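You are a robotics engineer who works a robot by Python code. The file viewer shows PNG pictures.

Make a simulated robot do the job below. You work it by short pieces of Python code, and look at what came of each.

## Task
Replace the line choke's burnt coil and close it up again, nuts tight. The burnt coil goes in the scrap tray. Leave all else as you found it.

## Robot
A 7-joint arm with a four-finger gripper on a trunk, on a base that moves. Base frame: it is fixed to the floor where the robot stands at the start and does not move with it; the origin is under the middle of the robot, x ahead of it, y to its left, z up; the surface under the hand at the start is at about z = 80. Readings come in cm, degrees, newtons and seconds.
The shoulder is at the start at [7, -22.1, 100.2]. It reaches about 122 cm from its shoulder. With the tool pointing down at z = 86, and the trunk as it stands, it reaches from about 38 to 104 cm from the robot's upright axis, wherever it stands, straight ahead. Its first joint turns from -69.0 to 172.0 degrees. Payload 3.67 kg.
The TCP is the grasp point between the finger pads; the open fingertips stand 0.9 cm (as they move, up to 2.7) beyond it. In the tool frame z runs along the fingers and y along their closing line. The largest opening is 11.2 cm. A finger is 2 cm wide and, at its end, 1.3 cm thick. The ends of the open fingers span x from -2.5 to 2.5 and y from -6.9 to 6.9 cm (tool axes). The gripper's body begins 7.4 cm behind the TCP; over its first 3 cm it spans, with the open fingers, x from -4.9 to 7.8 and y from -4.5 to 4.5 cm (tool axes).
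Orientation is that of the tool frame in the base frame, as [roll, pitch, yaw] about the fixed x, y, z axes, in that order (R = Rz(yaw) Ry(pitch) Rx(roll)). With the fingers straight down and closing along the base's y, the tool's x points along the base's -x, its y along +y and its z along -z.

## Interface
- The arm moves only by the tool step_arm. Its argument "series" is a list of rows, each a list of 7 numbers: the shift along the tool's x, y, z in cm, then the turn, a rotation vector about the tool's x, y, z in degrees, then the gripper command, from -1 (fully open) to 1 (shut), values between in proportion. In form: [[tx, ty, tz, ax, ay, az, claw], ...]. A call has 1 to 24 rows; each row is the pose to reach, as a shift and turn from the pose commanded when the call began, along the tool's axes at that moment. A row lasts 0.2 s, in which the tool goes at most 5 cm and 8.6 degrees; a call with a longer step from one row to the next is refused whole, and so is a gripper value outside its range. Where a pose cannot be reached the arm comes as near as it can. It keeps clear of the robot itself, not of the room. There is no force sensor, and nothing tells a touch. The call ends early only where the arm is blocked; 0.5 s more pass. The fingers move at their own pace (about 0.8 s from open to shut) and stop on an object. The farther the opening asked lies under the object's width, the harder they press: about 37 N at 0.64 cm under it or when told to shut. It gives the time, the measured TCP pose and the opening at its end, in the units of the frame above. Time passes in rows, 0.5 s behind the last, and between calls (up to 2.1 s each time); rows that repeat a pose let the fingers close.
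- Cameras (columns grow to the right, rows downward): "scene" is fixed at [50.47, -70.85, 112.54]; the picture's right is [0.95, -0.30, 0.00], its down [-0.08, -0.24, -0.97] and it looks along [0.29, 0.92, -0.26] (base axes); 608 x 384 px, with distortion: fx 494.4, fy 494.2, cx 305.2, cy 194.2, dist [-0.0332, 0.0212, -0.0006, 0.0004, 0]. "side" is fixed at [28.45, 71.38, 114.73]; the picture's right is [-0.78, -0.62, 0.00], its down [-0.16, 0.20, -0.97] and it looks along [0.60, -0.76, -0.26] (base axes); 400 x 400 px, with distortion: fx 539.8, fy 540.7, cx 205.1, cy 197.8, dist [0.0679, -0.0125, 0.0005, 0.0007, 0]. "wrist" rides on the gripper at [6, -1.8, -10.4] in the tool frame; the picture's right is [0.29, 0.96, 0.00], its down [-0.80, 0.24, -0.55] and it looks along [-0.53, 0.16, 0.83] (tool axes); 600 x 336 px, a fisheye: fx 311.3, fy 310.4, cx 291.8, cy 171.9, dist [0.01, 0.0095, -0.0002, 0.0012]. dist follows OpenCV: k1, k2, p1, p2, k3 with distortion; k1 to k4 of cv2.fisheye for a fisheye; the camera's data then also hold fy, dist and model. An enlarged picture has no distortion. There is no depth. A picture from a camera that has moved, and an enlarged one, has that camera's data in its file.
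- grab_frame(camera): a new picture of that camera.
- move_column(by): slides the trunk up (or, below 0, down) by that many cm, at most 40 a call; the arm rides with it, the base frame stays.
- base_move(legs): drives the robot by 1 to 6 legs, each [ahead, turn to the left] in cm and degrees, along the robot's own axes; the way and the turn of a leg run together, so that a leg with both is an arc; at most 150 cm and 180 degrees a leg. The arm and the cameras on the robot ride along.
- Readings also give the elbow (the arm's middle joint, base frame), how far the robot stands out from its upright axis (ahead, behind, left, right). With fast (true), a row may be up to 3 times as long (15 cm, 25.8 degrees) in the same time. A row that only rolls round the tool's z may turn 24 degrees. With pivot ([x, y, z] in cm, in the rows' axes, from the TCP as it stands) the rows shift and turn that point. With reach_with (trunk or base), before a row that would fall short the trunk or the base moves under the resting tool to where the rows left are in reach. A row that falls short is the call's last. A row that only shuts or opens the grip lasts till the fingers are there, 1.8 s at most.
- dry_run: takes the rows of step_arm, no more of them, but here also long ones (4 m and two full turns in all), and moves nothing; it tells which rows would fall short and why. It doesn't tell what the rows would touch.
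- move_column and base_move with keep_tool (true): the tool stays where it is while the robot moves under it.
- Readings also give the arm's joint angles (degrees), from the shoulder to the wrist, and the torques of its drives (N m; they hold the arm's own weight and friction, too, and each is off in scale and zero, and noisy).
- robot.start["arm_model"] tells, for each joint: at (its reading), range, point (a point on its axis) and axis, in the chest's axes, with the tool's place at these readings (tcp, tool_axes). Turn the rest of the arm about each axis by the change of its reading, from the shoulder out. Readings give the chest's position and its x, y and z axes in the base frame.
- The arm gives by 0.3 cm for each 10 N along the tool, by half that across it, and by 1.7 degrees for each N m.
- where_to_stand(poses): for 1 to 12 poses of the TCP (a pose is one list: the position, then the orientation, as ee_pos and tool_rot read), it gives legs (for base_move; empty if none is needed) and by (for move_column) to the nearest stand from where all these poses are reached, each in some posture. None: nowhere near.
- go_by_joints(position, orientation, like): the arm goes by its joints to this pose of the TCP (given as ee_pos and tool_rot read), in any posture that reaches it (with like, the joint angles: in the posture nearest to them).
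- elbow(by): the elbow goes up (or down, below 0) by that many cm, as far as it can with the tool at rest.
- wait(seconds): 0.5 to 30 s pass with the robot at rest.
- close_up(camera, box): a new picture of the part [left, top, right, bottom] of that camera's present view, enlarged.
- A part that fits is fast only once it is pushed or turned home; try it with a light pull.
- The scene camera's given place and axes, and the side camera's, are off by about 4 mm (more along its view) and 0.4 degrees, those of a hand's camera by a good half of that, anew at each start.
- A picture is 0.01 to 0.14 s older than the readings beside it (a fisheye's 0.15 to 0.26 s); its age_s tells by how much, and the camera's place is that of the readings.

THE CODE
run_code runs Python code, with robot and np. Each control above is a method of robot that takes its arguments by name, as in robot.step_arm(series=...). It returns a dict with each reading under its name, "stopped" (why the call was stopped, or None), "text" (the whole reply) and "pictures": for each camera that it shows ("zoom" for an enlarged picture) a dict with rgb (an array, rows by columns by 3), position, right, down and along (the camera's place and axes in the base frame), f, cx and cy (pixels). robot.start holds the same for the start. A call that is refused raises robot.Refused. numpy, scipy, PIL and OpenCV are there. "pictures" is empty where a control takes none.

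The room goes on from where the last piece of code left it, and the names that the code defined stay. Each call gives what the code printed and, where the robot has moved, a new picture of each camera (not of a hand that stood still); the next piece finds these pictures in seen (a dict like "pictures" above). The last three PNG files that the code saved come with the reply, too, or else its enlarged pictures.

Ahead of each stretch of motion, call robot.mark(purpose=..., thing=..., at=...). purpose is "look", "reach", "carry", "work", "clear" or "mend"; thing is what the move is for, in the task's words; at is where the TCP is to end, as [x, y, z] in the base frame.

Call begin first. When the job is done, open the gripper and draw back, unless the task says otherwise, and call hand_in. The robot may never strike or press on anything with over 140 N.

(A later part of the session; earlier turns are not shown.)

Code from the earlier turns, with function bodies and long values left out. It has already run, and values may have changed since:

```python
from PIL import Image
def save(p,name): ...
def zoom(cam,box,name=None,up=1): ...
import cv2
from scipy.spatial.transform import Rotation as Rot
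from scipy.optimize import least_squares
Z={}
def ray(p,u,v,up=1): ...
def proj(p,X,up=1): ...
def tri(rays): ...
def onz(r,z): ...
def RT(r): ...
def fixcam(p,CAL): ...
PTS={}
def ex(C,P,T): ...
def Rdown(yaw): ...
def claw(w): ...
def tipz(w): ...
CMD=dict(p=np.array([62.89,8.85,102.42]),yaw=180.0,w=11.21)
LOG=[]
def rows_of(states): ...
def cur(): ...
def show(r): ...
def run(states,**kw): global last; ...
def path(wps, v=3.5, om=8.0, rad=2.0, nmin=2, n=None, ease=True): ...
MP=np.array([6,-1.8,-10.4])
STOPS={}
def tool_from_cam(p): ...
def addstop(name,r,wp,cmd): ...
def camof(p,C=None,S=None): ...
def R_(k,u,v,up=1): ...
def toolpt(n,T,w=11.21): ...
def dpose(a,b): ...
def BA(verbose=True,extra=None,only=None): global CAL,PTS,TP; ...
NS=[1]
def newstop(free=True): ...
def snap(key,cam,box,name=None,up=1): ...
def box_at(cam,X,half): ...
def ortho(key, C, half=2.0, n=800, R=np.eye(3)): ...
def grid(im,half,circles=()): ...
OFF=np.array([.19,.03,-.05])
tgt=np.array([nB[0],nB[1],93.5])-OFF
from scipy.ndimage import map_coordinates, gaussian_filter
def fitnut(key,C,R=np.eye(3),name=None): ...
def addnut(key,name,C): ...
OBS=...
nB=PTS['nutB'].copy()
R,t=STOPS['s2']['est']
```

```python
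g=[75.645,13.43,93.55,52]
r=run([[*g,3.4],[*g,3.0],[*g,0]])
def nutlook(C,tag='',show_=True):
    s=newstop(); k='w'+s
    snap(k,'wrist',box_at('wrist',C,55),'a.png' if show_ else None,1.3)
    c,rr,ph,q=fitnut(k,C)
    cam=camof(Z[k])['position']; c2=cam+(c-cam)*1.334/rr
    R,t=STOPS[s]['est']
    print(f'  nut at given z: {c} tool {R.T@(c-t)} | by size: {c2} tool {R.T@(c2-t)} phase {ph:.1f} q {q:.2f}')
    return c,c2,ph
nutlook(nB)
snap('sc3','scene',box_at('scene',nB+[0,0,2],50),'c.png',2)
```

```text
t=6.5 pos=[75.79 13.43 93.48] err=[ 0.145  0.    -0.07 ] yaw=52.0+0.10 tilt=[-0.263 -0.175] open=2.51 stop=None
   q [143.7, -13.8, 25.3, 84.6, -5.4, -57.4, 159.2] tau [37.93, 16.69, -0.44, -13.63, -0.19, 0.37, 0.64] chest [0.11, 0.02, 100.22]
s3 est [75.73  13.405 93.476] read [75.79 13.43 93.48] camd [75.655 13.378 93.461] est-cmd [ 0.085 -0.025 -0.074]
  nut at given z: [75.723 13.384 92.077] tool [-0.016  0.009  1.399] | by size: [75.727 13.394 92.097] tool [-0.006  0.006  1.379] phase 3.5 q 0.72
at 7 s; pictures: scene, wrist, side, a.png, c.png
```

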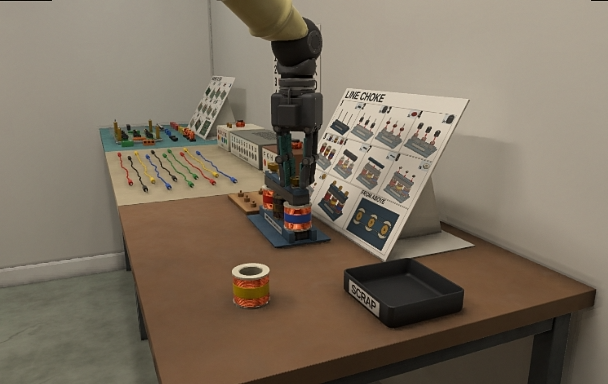

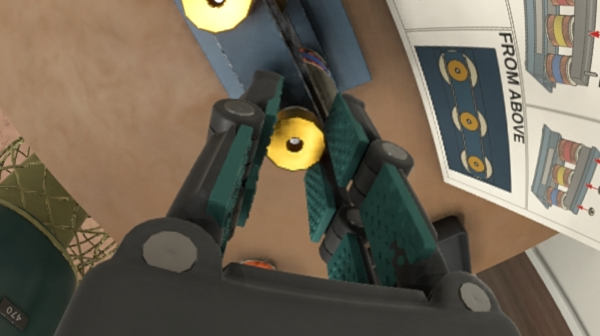

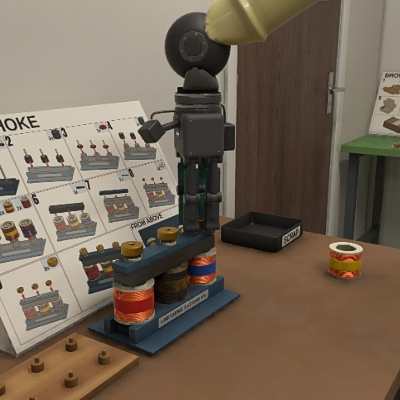

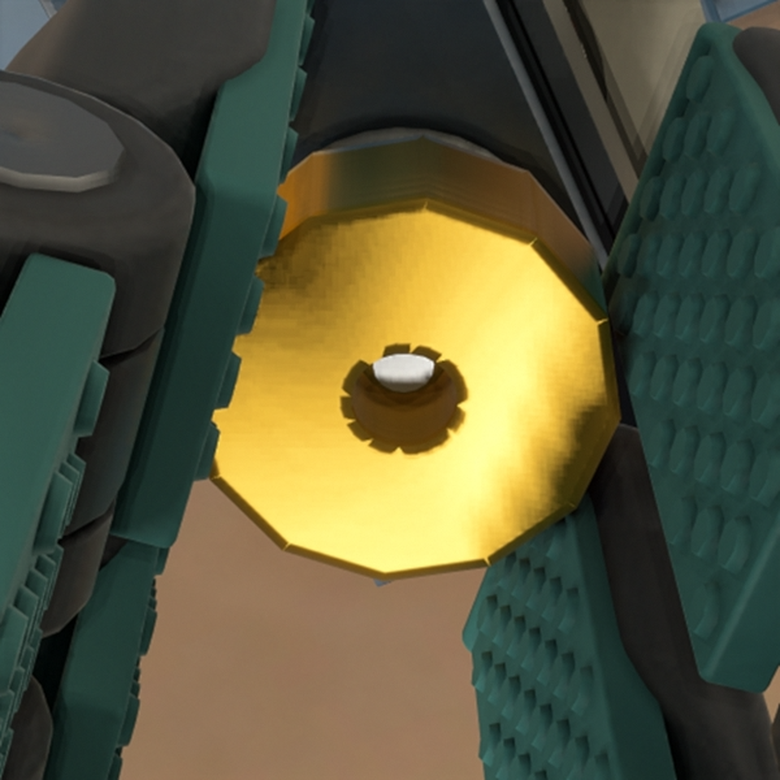

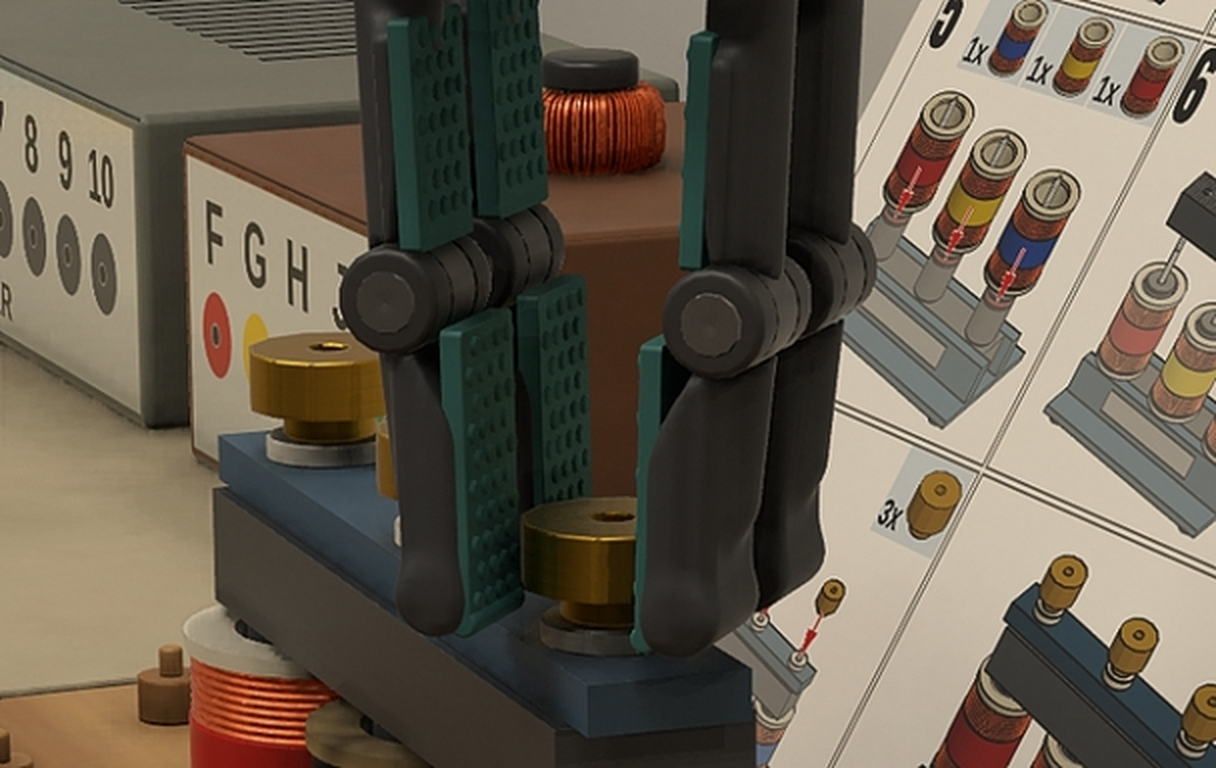

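```python
robot.mark(purpose='work',thing='nut over the blue coil',at=[75.65,13.43,93.6])
def roll(yaw1,z1=None,w=None,steps=None,vmax=23.5,start=(5,12),end=(12,)):
    c=cur(); d=yaw1-c[3]; D=abs(d); a=list(start); b=list(end)
    while sum(a)+sum(b)>D and (a or b): (a if len(a)>len(b) else b).pop()
    rest=D-sum(a)-sum(b); n=int(np.ceil(rest/vmax)) if rest>1e-6 else 0
    st=np.cumsum(a+([rest/n]*n if n else [])+b)/D
    z1=c[2] if z1 is None else z1
    return [[c[0],c[1],c[2]+(z1-c[2])*u,c[3]+d*u,c[4] if w is None else w] for u in st]
r=run(roll(142,z1=93.58,start=(3,6,12),end=(10,)))
nutlook(nB)
snap('sc4','scene',box_at('scene',nB+[0,0,2],50),'c.png',2)
```

```text
t=8.3 pos=[75.78 13.43 93.51] err=[ 0.135  0.    -0.07 ] yaw=142.0+0.40 tilt=[ 0.317 -0.244] open=2.51 stop=None
   q [135.0, -0.9, 42.6, 84.9, -32.3, -62.5, 87.4] tau [43.64, 10.76, 5.96, -14.05, -1.02, 0.29, 0.58] chest [0.11, 0.01, 100.27]
s4 est [75.751 13.468 93.536] read [75.78 13.43 93.51] camd [75.685 13.541 93.56 ] est-cmd [ 0.106  0.038 -0.044]
  nut at given z: [75.818 13.456 92.077] tool [-0.055  0.032  1.459] | by size: [75.465 13.581 92.746] tool [ 0.298 -0.084  0.789] phase 3.8 q 0.69
at 8 s; pictures: scene, wrist, side, a.png, c.png
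```

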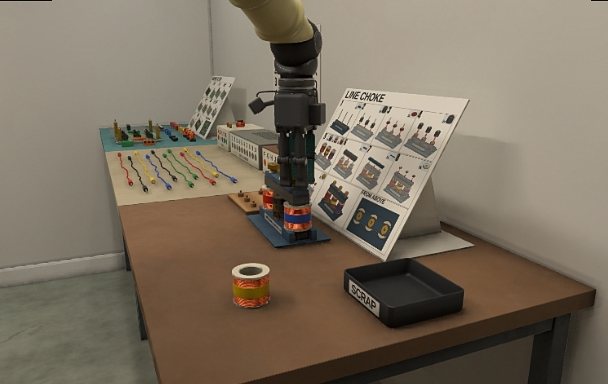

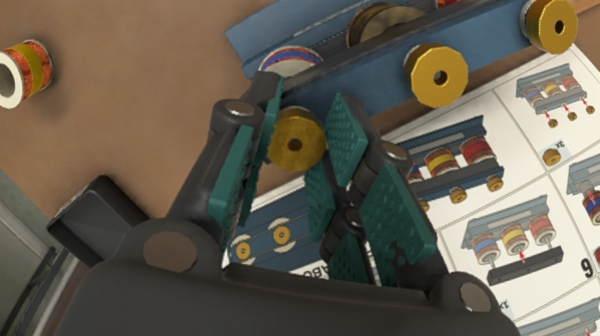

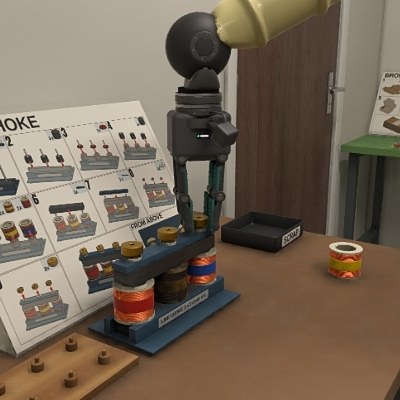

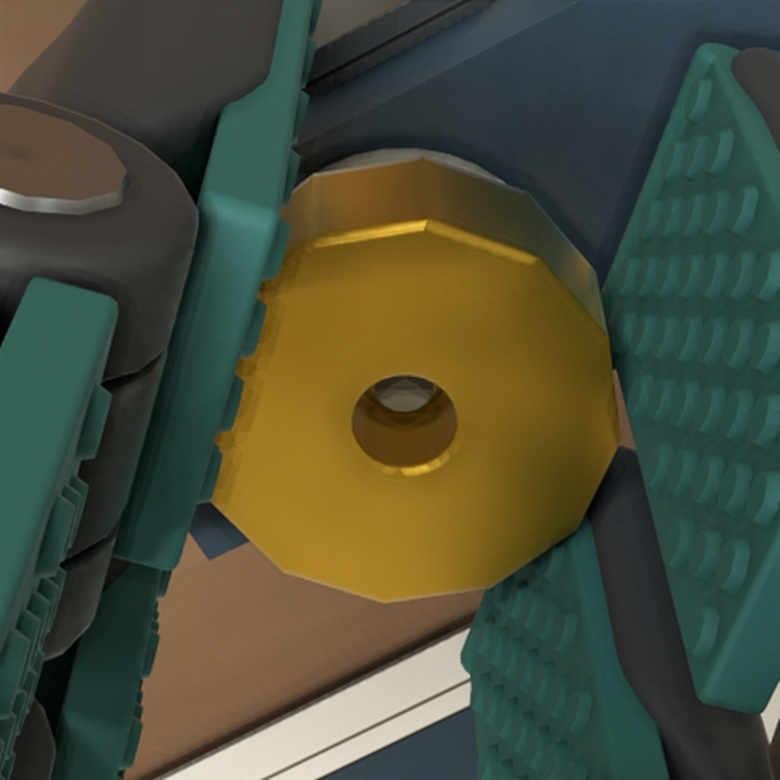

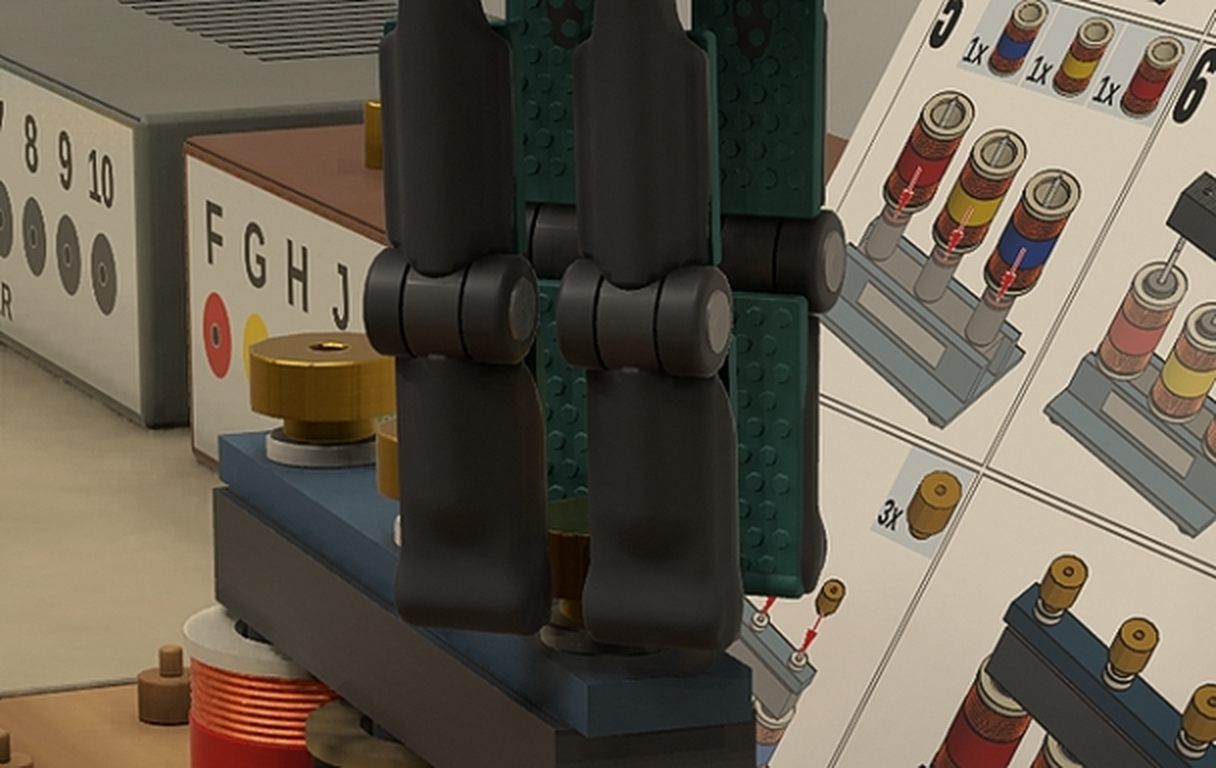

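```python
snap('si4','side',box_at('side',nB+[0,0,1],33),'a.png',3)
snap('wr4b','wrist',[400,0,600,130],'b.png',2)
A=Z['sc3']['rgb'][225:335,250:350];B=Z['sc4']['rgb'][225:335,250:350]
Image.fromarray(np.hstack([A,B])).resize((1400,770),Image.LANCZOS).save('c.png')
```

```text
at 8 s; pictures: a.png, b.png, c.png
```

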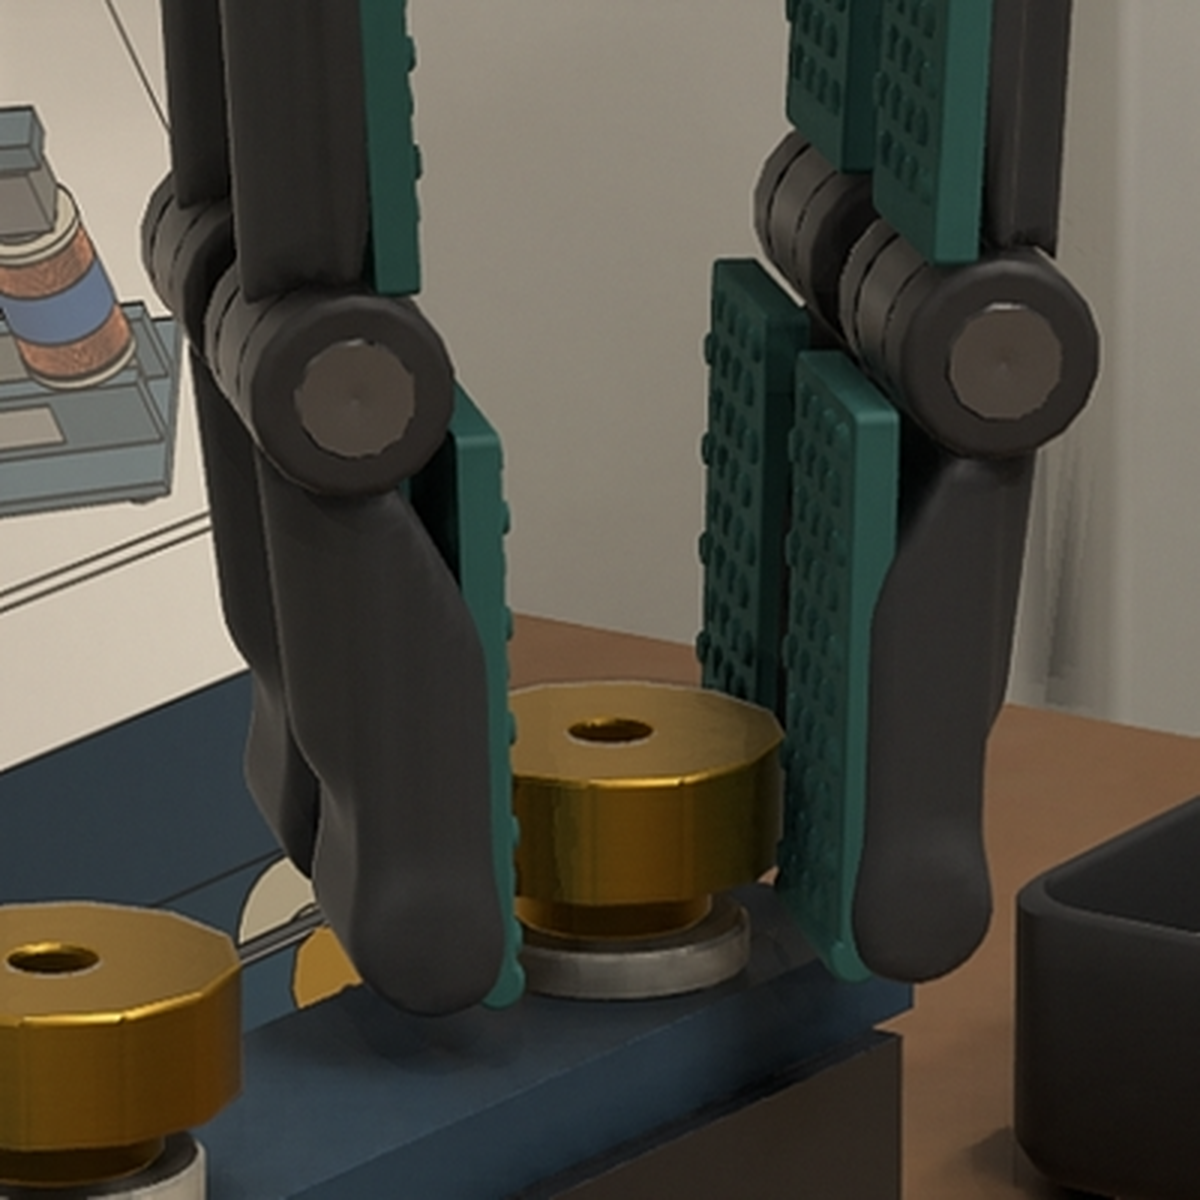

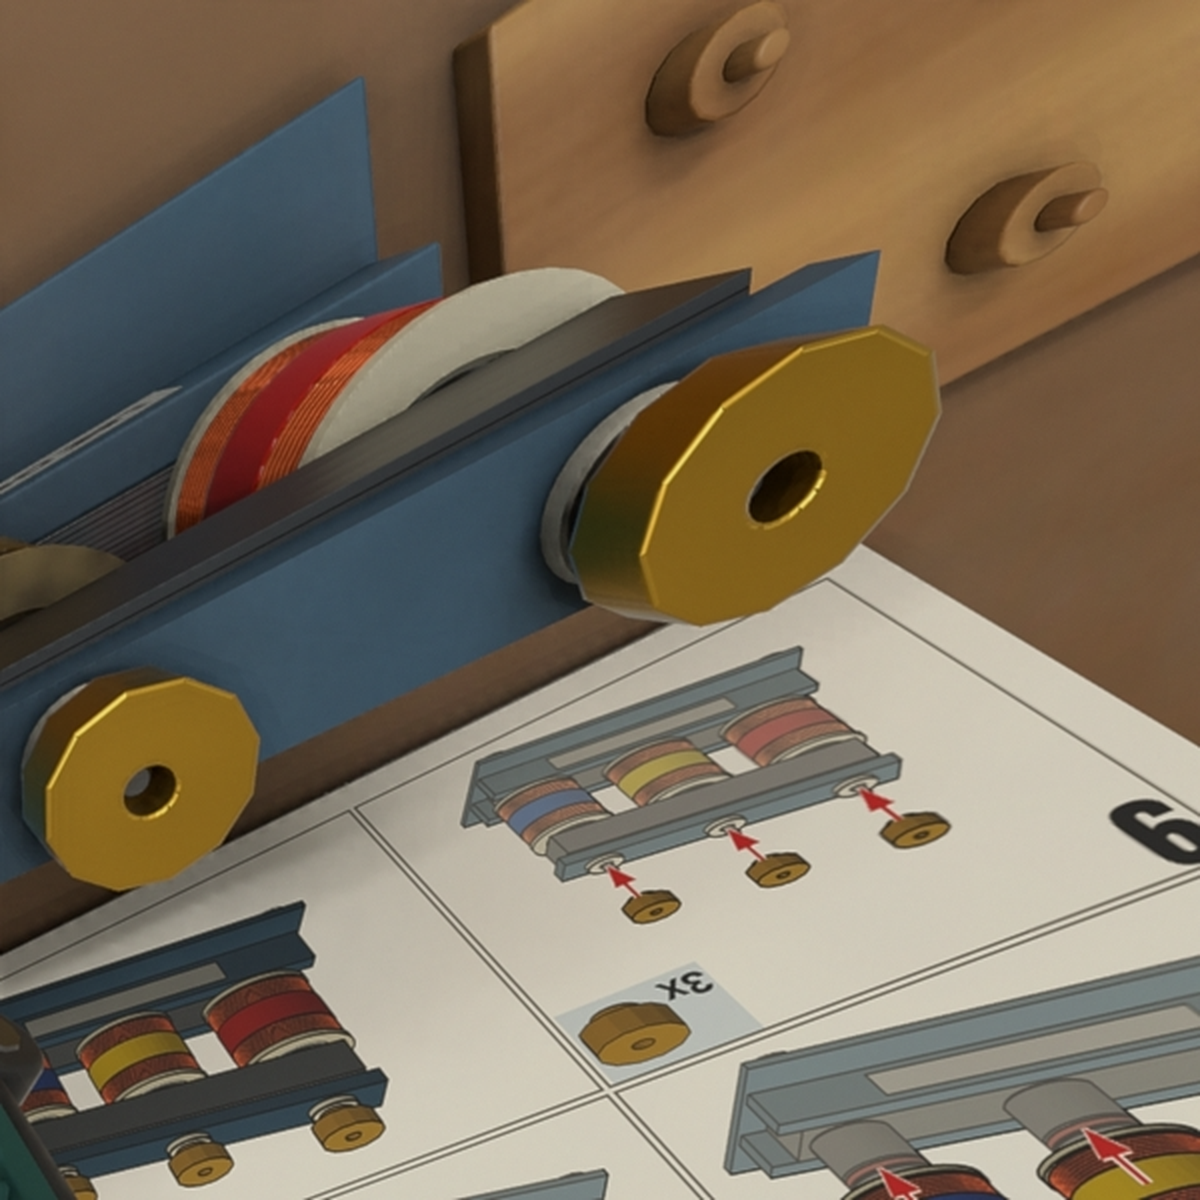

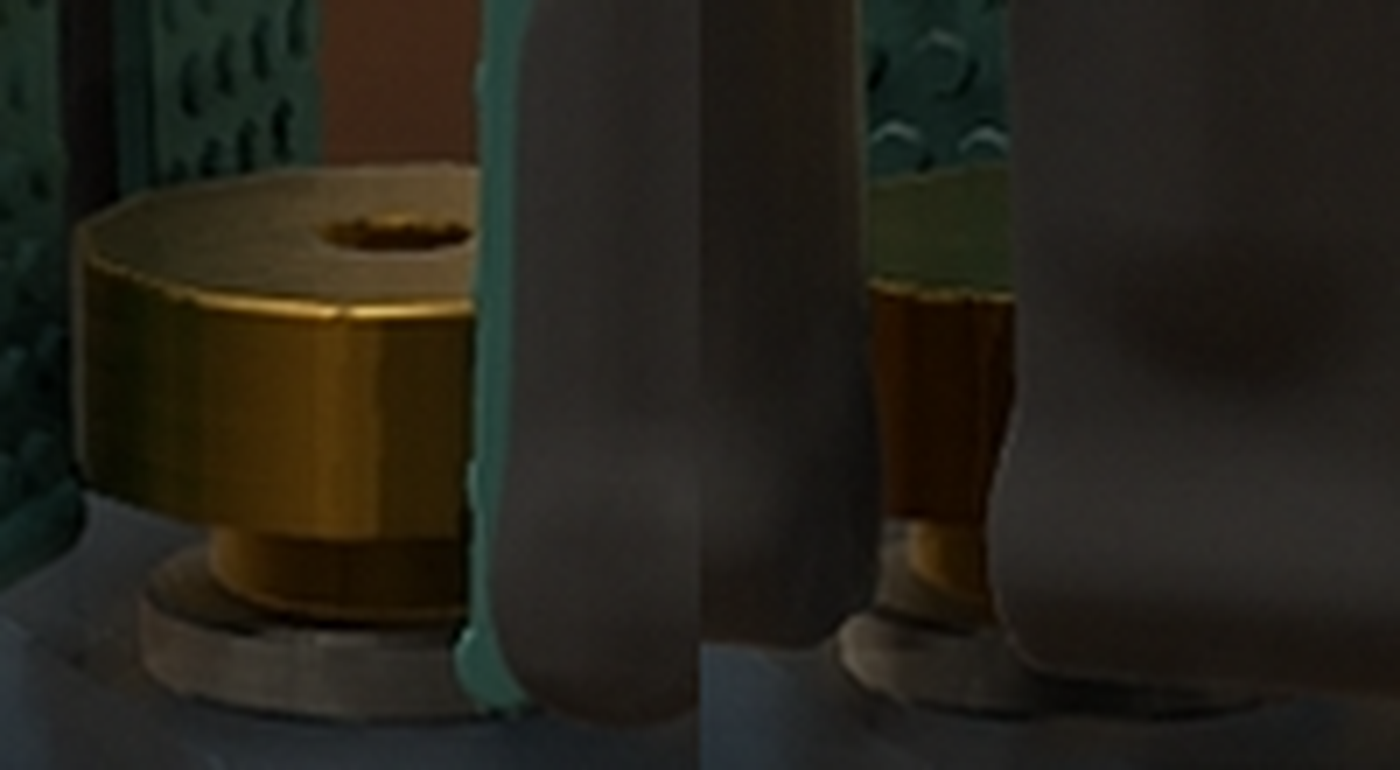

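```python
def zat(k,u,v,up,XY):
    o,d=R_(k,u,v,up); t=((np.array(XY[:2])-o[:2])@d[:2])/(d[:2]@d[:2]); X=o+t*d
    return X[2], np.cross(np.r_[d[:2]/np.linalg.norm(d[:2]),0],np.r_[X[:2]-XY[:2],0])[2]
print('B now',zat('si4',610,730,3,nB),'M',zat('si4',53,958,3,PTS['nutM']),'B before',zat('si1',594,990,3,nB),zat('si1',183,1156,3,PTS['nutM']))
STOPS['s4']['free']=False
OBS+=[('wr4b','nutM',151,790,2,2),('wr4b','nutR',787,488,2,3),('wr4b','bar_fR',880,250,2,2),('wr4b','yoke_fR_top',750,268,2,2),('wr4b','base_fR',361,77,2,2),('wr4b','rail_fR',439,243,2,3),
('wr4b','peg_f1',772,45,2,4),('si4','T:cap+',355,398,3,2),('si4','T:cap-',1004,362,3,2),('sc4','T:cap-4',718,318,2,3),('sc4','T:cap+4',832,261,2,3)]
Z['sc4']['stop'],Z['si4']['stop']
```

```text
B now (np.float64(92.09922352333389), np.float64(-0.001369543891021909)) M (np.float64(92.08231761148357), np.float64(-0.005642000365391715)) B before (np.float64(92.08000501854981), np.float64(-0.003952717704534687)) (np.float64(92.07796962625542), np.float64(0.01644537743263973))
at 8 s; pictures: none, as the robot has not moved
```

```python
st=roll(382,z1=93.74)
print(robot.dry_run(series=rows_of(st))['text'])
r=run(st)
s=newstop(False)
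snap('si5','side',box_at('side',nB+[0,0,1],33),'a.png',3)
snap('sc5','scene',box_at('scene',nB+[0,0,2],50),'b.png',2)
snap('wr5','wrist',box_at('wrist',nB,55),'c.png',1.3)
```

```text
every row is in reach
t=11.0 pos=[75.62 13.41 93.5 ] err=[-0.025 -0.02  -0.24 ] yaw=382.0+0.20 tilt=[0.147 0.168] open=2.51 stop=None
   q [111.0, 12.8, 78.7, 84.8, -69.1, -85.8, -133.0] tau [48.16, 3.95, 18.03, -6.45, -1.42, 0.98, 0.47] chest [0.03, -0.1, 100.09]
s5 est [75.665 13.42  93.502] read [75.62 13.41 93.5 ] camd [75.744 13.425 93.504] est-cmd [ 0.02  -0.01  -0.238]
at 11 s; pictures: scene, wrist, side, a.png, b.png, c.png
```

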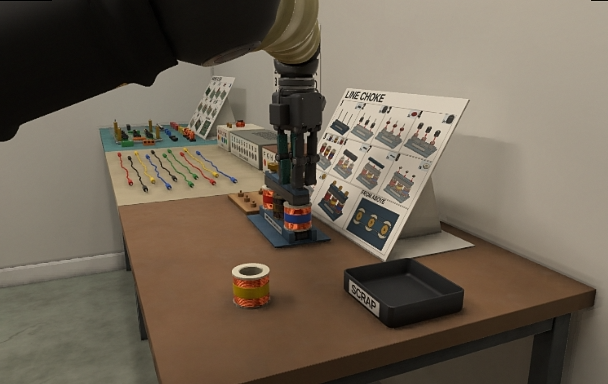

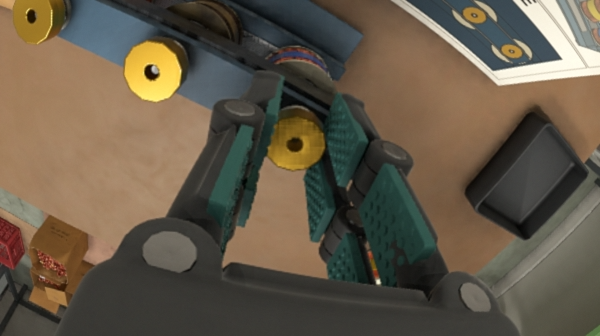

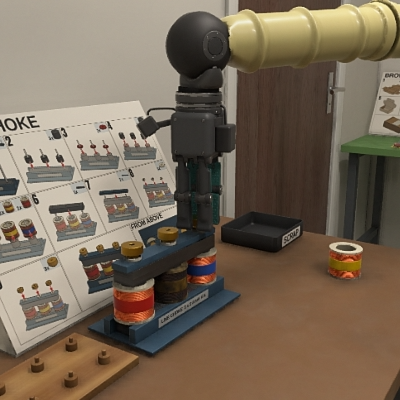

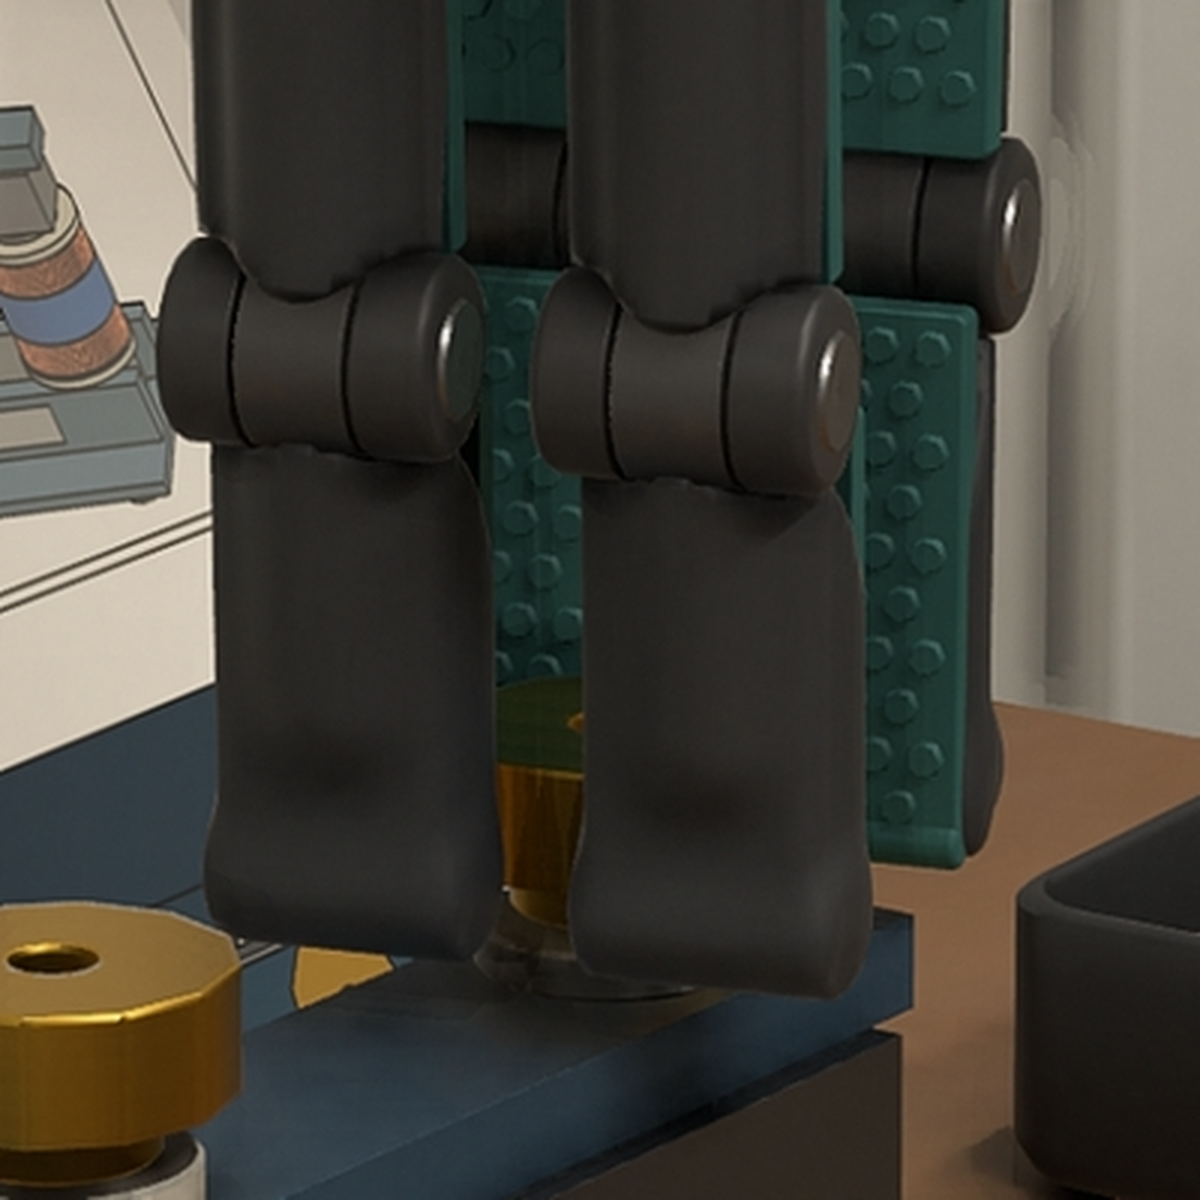

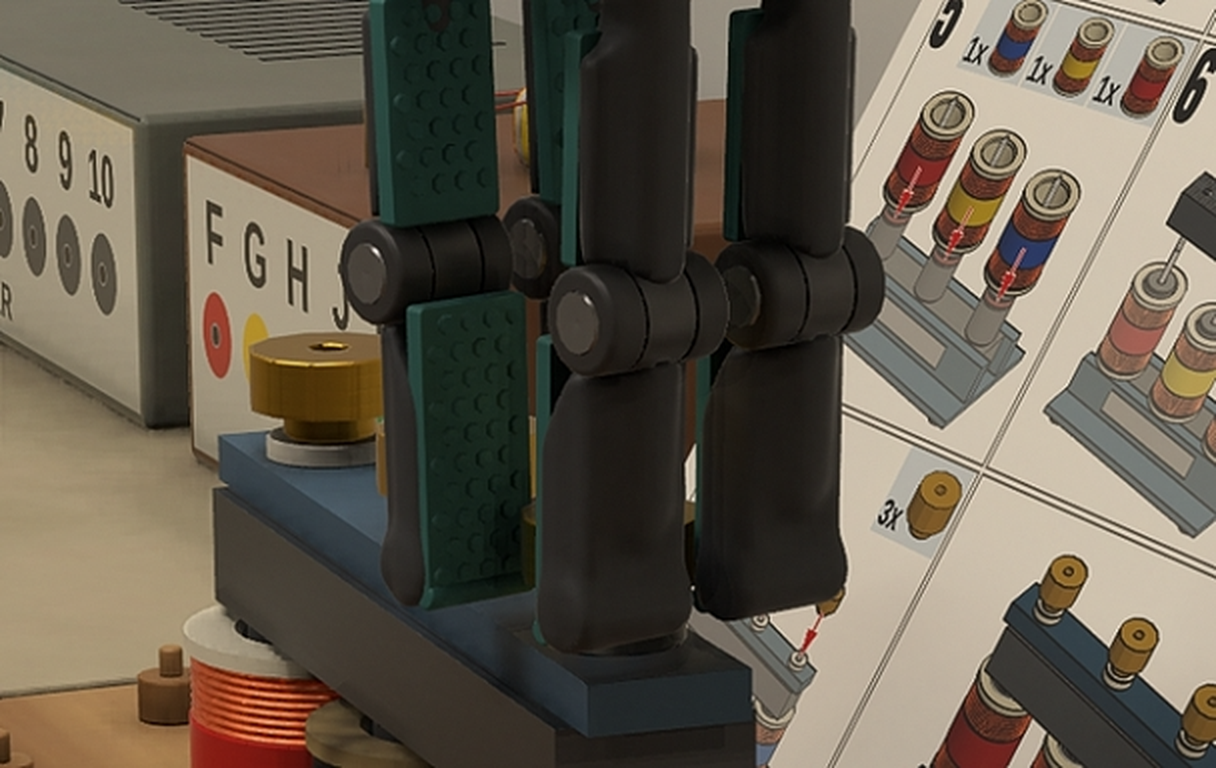

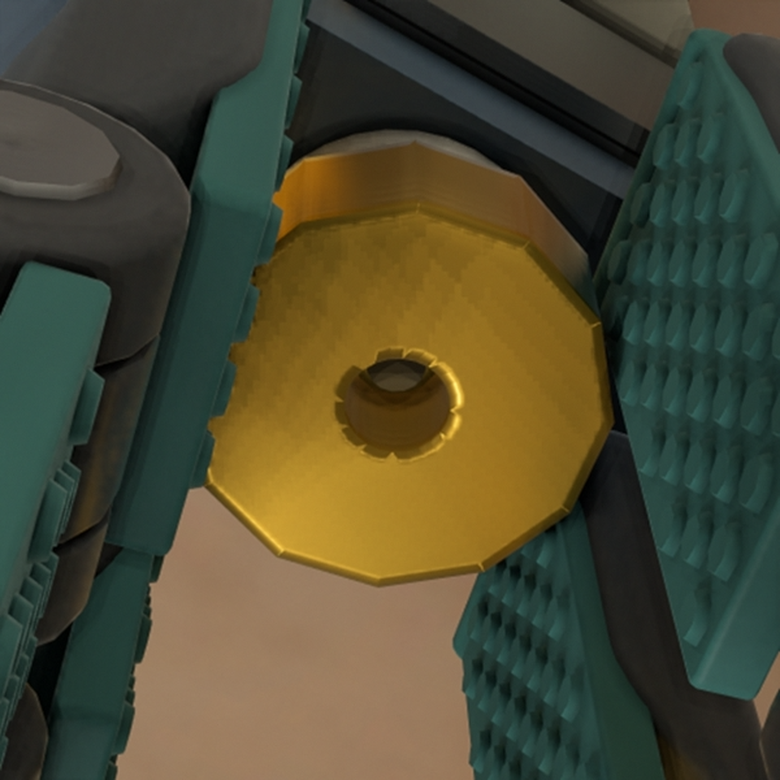

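```python
for c,r_ in LOG: print(c, r_['elbow'], r_['stands out'])
STOPS['s5']['free']=False
OBS+=[('sc5','T:cap-4',367,274,2,3),('sc5','T:cap+4',577,321,2,3)]
snap('wr5b','wrist',[0,0,200,130],'b.png',2)
snap('wr5c','wrist',[420,0,600,130],'c.png',2)
```

```text
[75.622 13.379 96.5   60.     4.4  ] [38.43, -8.99, 139.76] [82.5, 28.0, 30.0, 30.2]
[75.47  13.378 93.55  52.     3.8  ] [39.17, -8.45, 138.72] [82.3, 28.0, 30.0, 30.2]
[75.645 13.43  93.55  52.     0.   ] [39.53, -8.02, 138.77] [82.5, 28.0, 30.0, 30.3]
[ 75.645  13.43   93.58  142.      0.   ] [45.45, -18.99, 135.1] [82.2, 28.0, 30.0, 30.1]
[ 75.645  13.43   93.74  382.      0.   ] [55.46, -30.45, 117.95] [83.0, 28.0, 30.0, 38.5]
at 11 s; pictures: b.png, c.png
```

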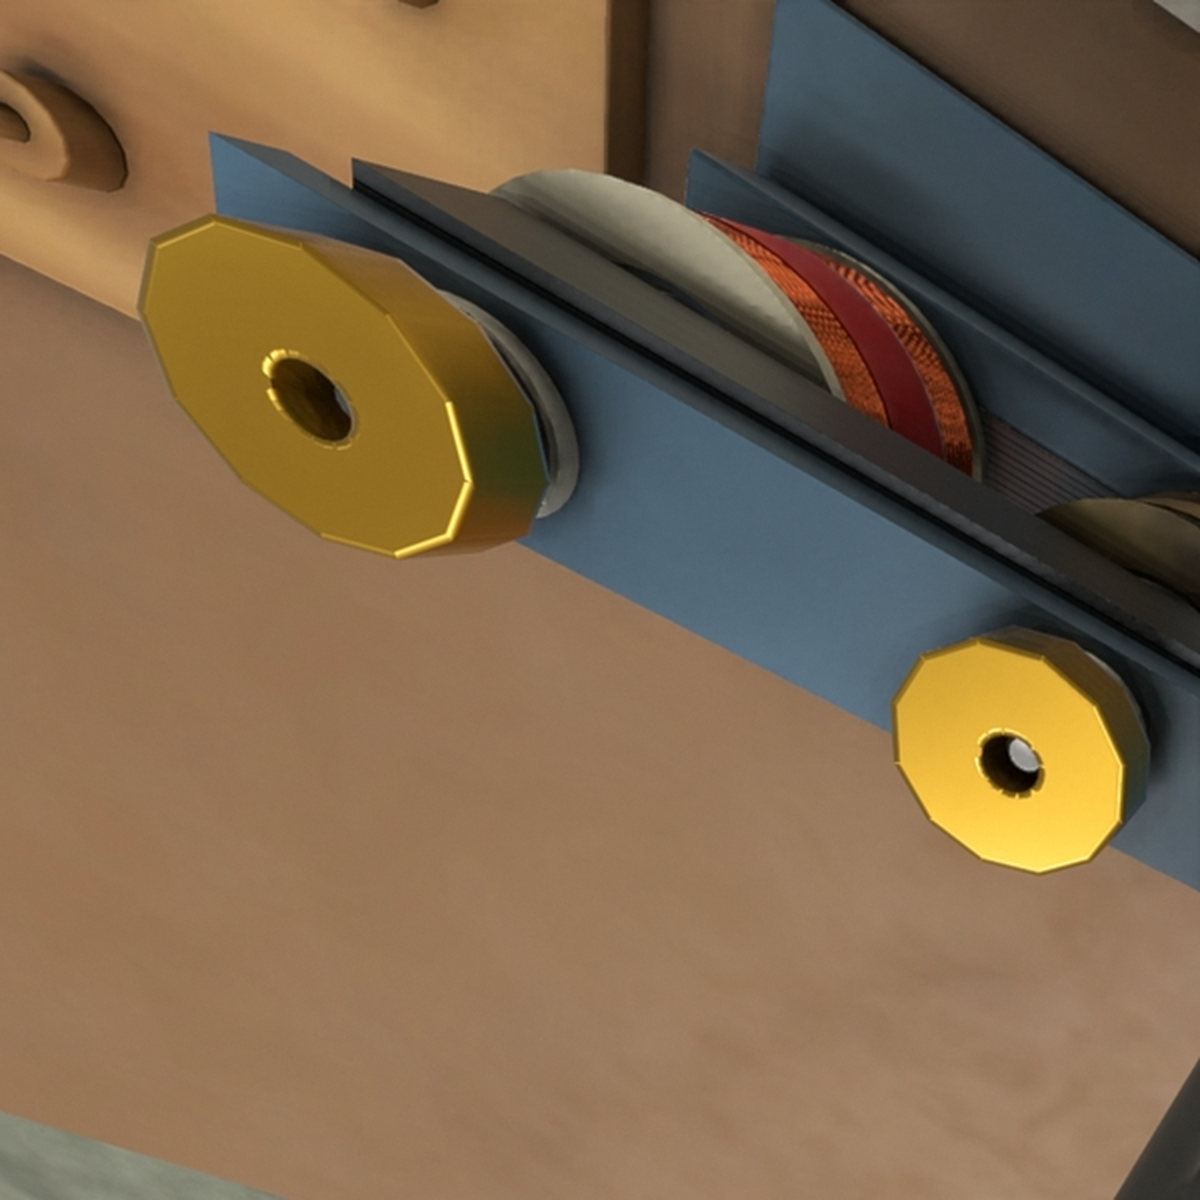

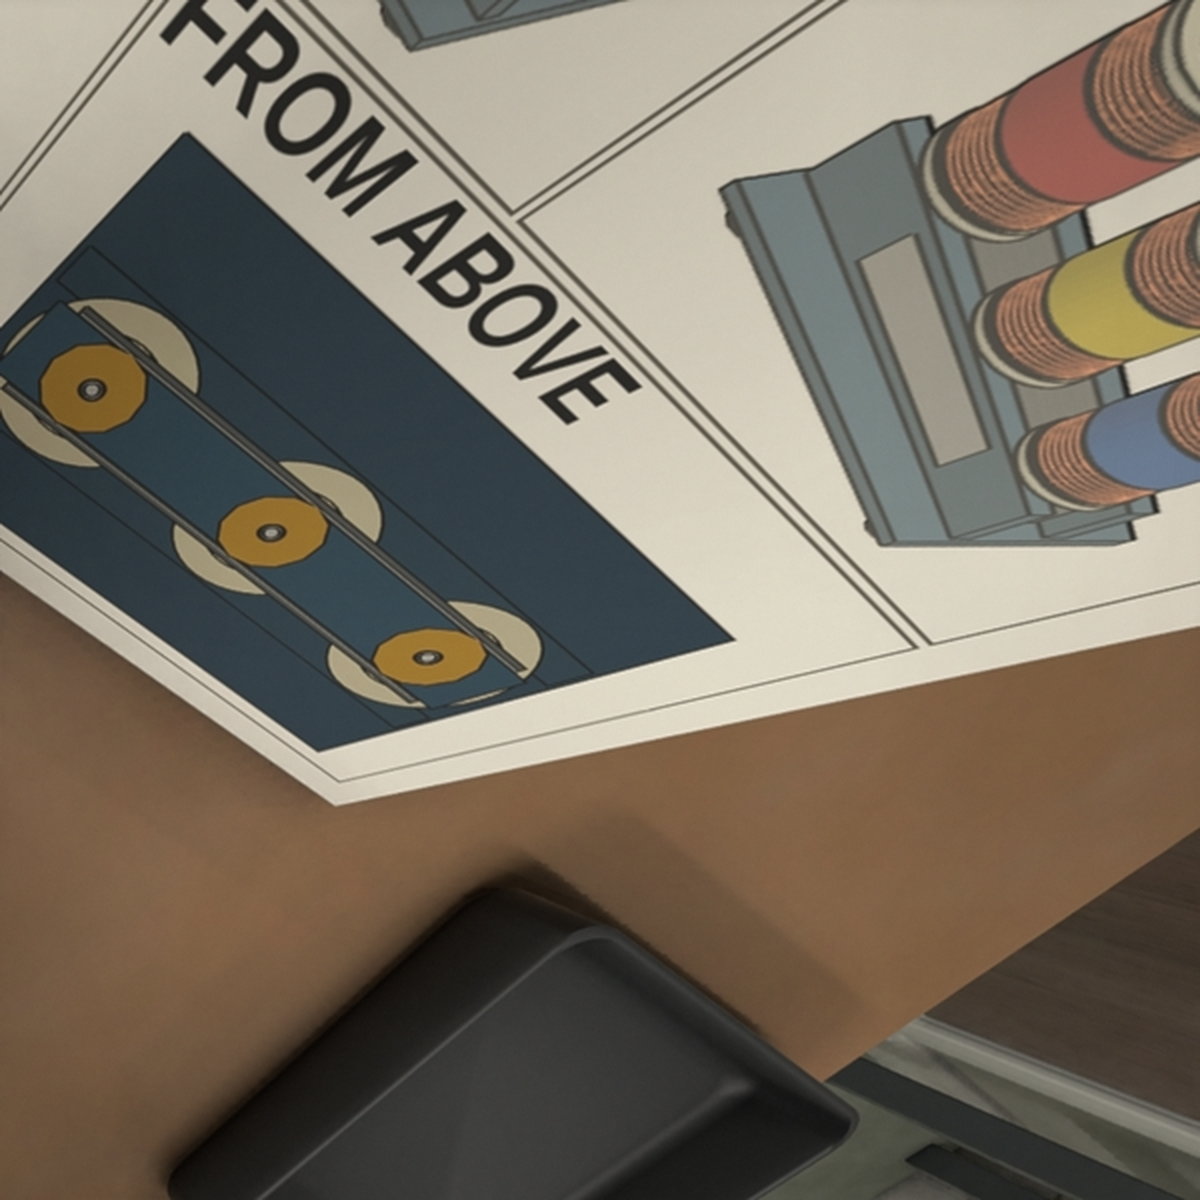

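```python
OBS+=[('wr5b','nutR',311,399,2,3),('wr5b','nutM',1011,763,2,2),('wr5c','pl_b',188,132,2,2),('wr5c','pl_c',735,640,2,2),('wr5c','pl_d',319,751,2,2),('wr5c','pl_1',92,389,2,1.5),('wr5c','pl_2',271,533,2,1.5),('wr5c','pl_3',428,657,2,1.5)]
BA(extra=ex,only=['nutB','nutM','nutR','coil','bar_fB','peg_f1'])
c=cur()
st=[[c[0],c[1],c[2],c[3],3.7]]+roll(52,z1=93.64,w=3.7,start=(12,),end=(12,))
st+=[st[-1],[*st[-1][:4],0]]
print(len(st)); r=run(st); print(r['elbow'])
nB=PTS['nutB'].copy()
nutlook(nB+[0,0,.09])
snap('sc6','scene',box_at('scene',nB+[0,0,2],50),'c.png',2)
```

```text
cost 302.5039554188135 139
{'scene': array([ 0.133,  0.26 , -0.038, -0.027,  0.018,  0.243]), 'side': array([ 0.472, -0.118,  0.038,  0.088, -0.352, -0.26 ]), 'wrist': array([-0.154, -0.175, -0.407, -0.158,  0.044,  0.193])}
{'ca': 2.642, 'cb': 6.925, 'cc': -4.025, 'pa': 2.637, 'pb': 2.769, 'pc': -7.829, 'ty': 5.65, 'tz': 0.896, 'tw': 1.004, 'sp': 1.513}
nutB [75.665 13.449 92.062] [0.025 0.026 0.069]
nutM [75.226 20.45  92.057] [0.027 0.034 0.07 ]
nutR [74.77  27.463 92.058] [0.037 0.052 0.07 ]
bar_fB [74.527 10.968 90.143] [0.027 0.03  0.07 ]
peg_f1 [71.674 35.188 82.282] [0.05  0.071 0.08 ]
coil [62.387 -8.049 84.442] [0.049 0.071 0.077]
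s0 [ 62.915   8.847 102.431] 11.2 
    read-est [-0.025  0.003 -0.011  0.062 -0.061 -0.246] 
    camd-est [ 0.007 -0.068 -0.009 -0.065 -0.019 -0.23 ] 
    cmd-est [-0.025  0.003 -0.011  0.062 -0.061 -0.246]
s1 [75.819 13.457 96.436] 4.5 
    read-est [-0.009 -0.077  0.014  0.038  0.05  -0.203] 
    camd-est [ 0.035  0.024  0.025 -0.086 -0.05  -0.146] 
    cmd-est [-0.197 -0.078  0.064  0.211 -0.049 -0.103]
s2 [75.507 13.408 93.463] 3.9 
    read-est [-0.127 -0.008 -0.003 -0.164  0.068 -0.204] 
    camd-est [ 0.018 -0.018 -0.048  0.073 -0.007 -0.103] 
    cmd-est [-0.037 -0.029  0.087  0.072 -0.116 -0.204]
s4 [75.672 13.366 93.495] 2.4 
    read-est [ 0.108  0.064  0.015 -0.21   0.103  3.578] 
    camd-est [ 0.012  0.175  0.065 -0.058  0.353  3.616] 
    cmd-est [-0.027  0.064  0.085  0.045  0.412  3.179]
s5 [75.67  13.429 93.547] 2.55 
    read-est [-0.05  -0.019 -0.047  0.091 -0.046  4.485] 
    camd-est [ 0.074 -0.004 -0.043 -0.025 -0.155  4.504] 
    cmd-est [-0.025  0.001  0.193 -0.071  0.108  4.285]
  res ('wr', 'yoke_fB_bot') [-0.022 -0.05 ]
  res ('wr_fr', 'peg_f3') [ 0.073 -0.006]
  res ('wr_fl', 'T:tip-1') [-0.03  -0.049]
  res ('wr_fr', 'T:tip+0') [-0.018 -0.05 ]
  res ('wr_fr', 'T:tip+1') [-0.034 -0.037]
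  res ('wr_fr', 'T:tip+3') [-0.025 -0.047]
  res ('si_g0', 'T:tip-1') [-0.015 -0.054]
  res ('wr4b', 'peg_f1') [0.021 0.12 ]
  res ('si4', 'T:cap+') [-0.075 -0.077]
  res ('sc4', 'T:cap-4') [-0.166  0.055]
  res ('sc4', 'T:cap+4') [ 0.129 -0.001]
  res ('sc5', 'T:cap-4') [ 0.01  -0.077]
  res ('sc5', 'T:cap+4') [-0.23   0.027]
19
t=15.5 pos=[75.67 13.44 93.53] err=[ 0.025  0.01  -0.11 ] yaw=52.0+0.20 tilt=[-0.061 -0.079] open=2.55 stop=None
   q [143.5, -13.3, 26.0, 84.6, -6.5, -57.3, 159.8] tau [37.33, 16.13, 1.05, -13.49, -0.2, 0.86, 0.56] chest [0.02, -0.04, 100.21]
[39.66, -8.89, 138.48]
s6 est [75.699 13.434 93.57 ] read [75.67 13.44 93.53] camd [75.751 13.438 93.622] est-cmd [ 0.054  0.004 -0.07 ]
  nut at given z: [75.652 13.383 92.152] tool [-0.069 -0.006  1.419] | by size: [75.651 13.38  92.147] tool [-0.071 -0.005  1.424] phase 2.1 q 0.74
at 16 s; pictures: scene, wrist, side, a.png, c.png
```

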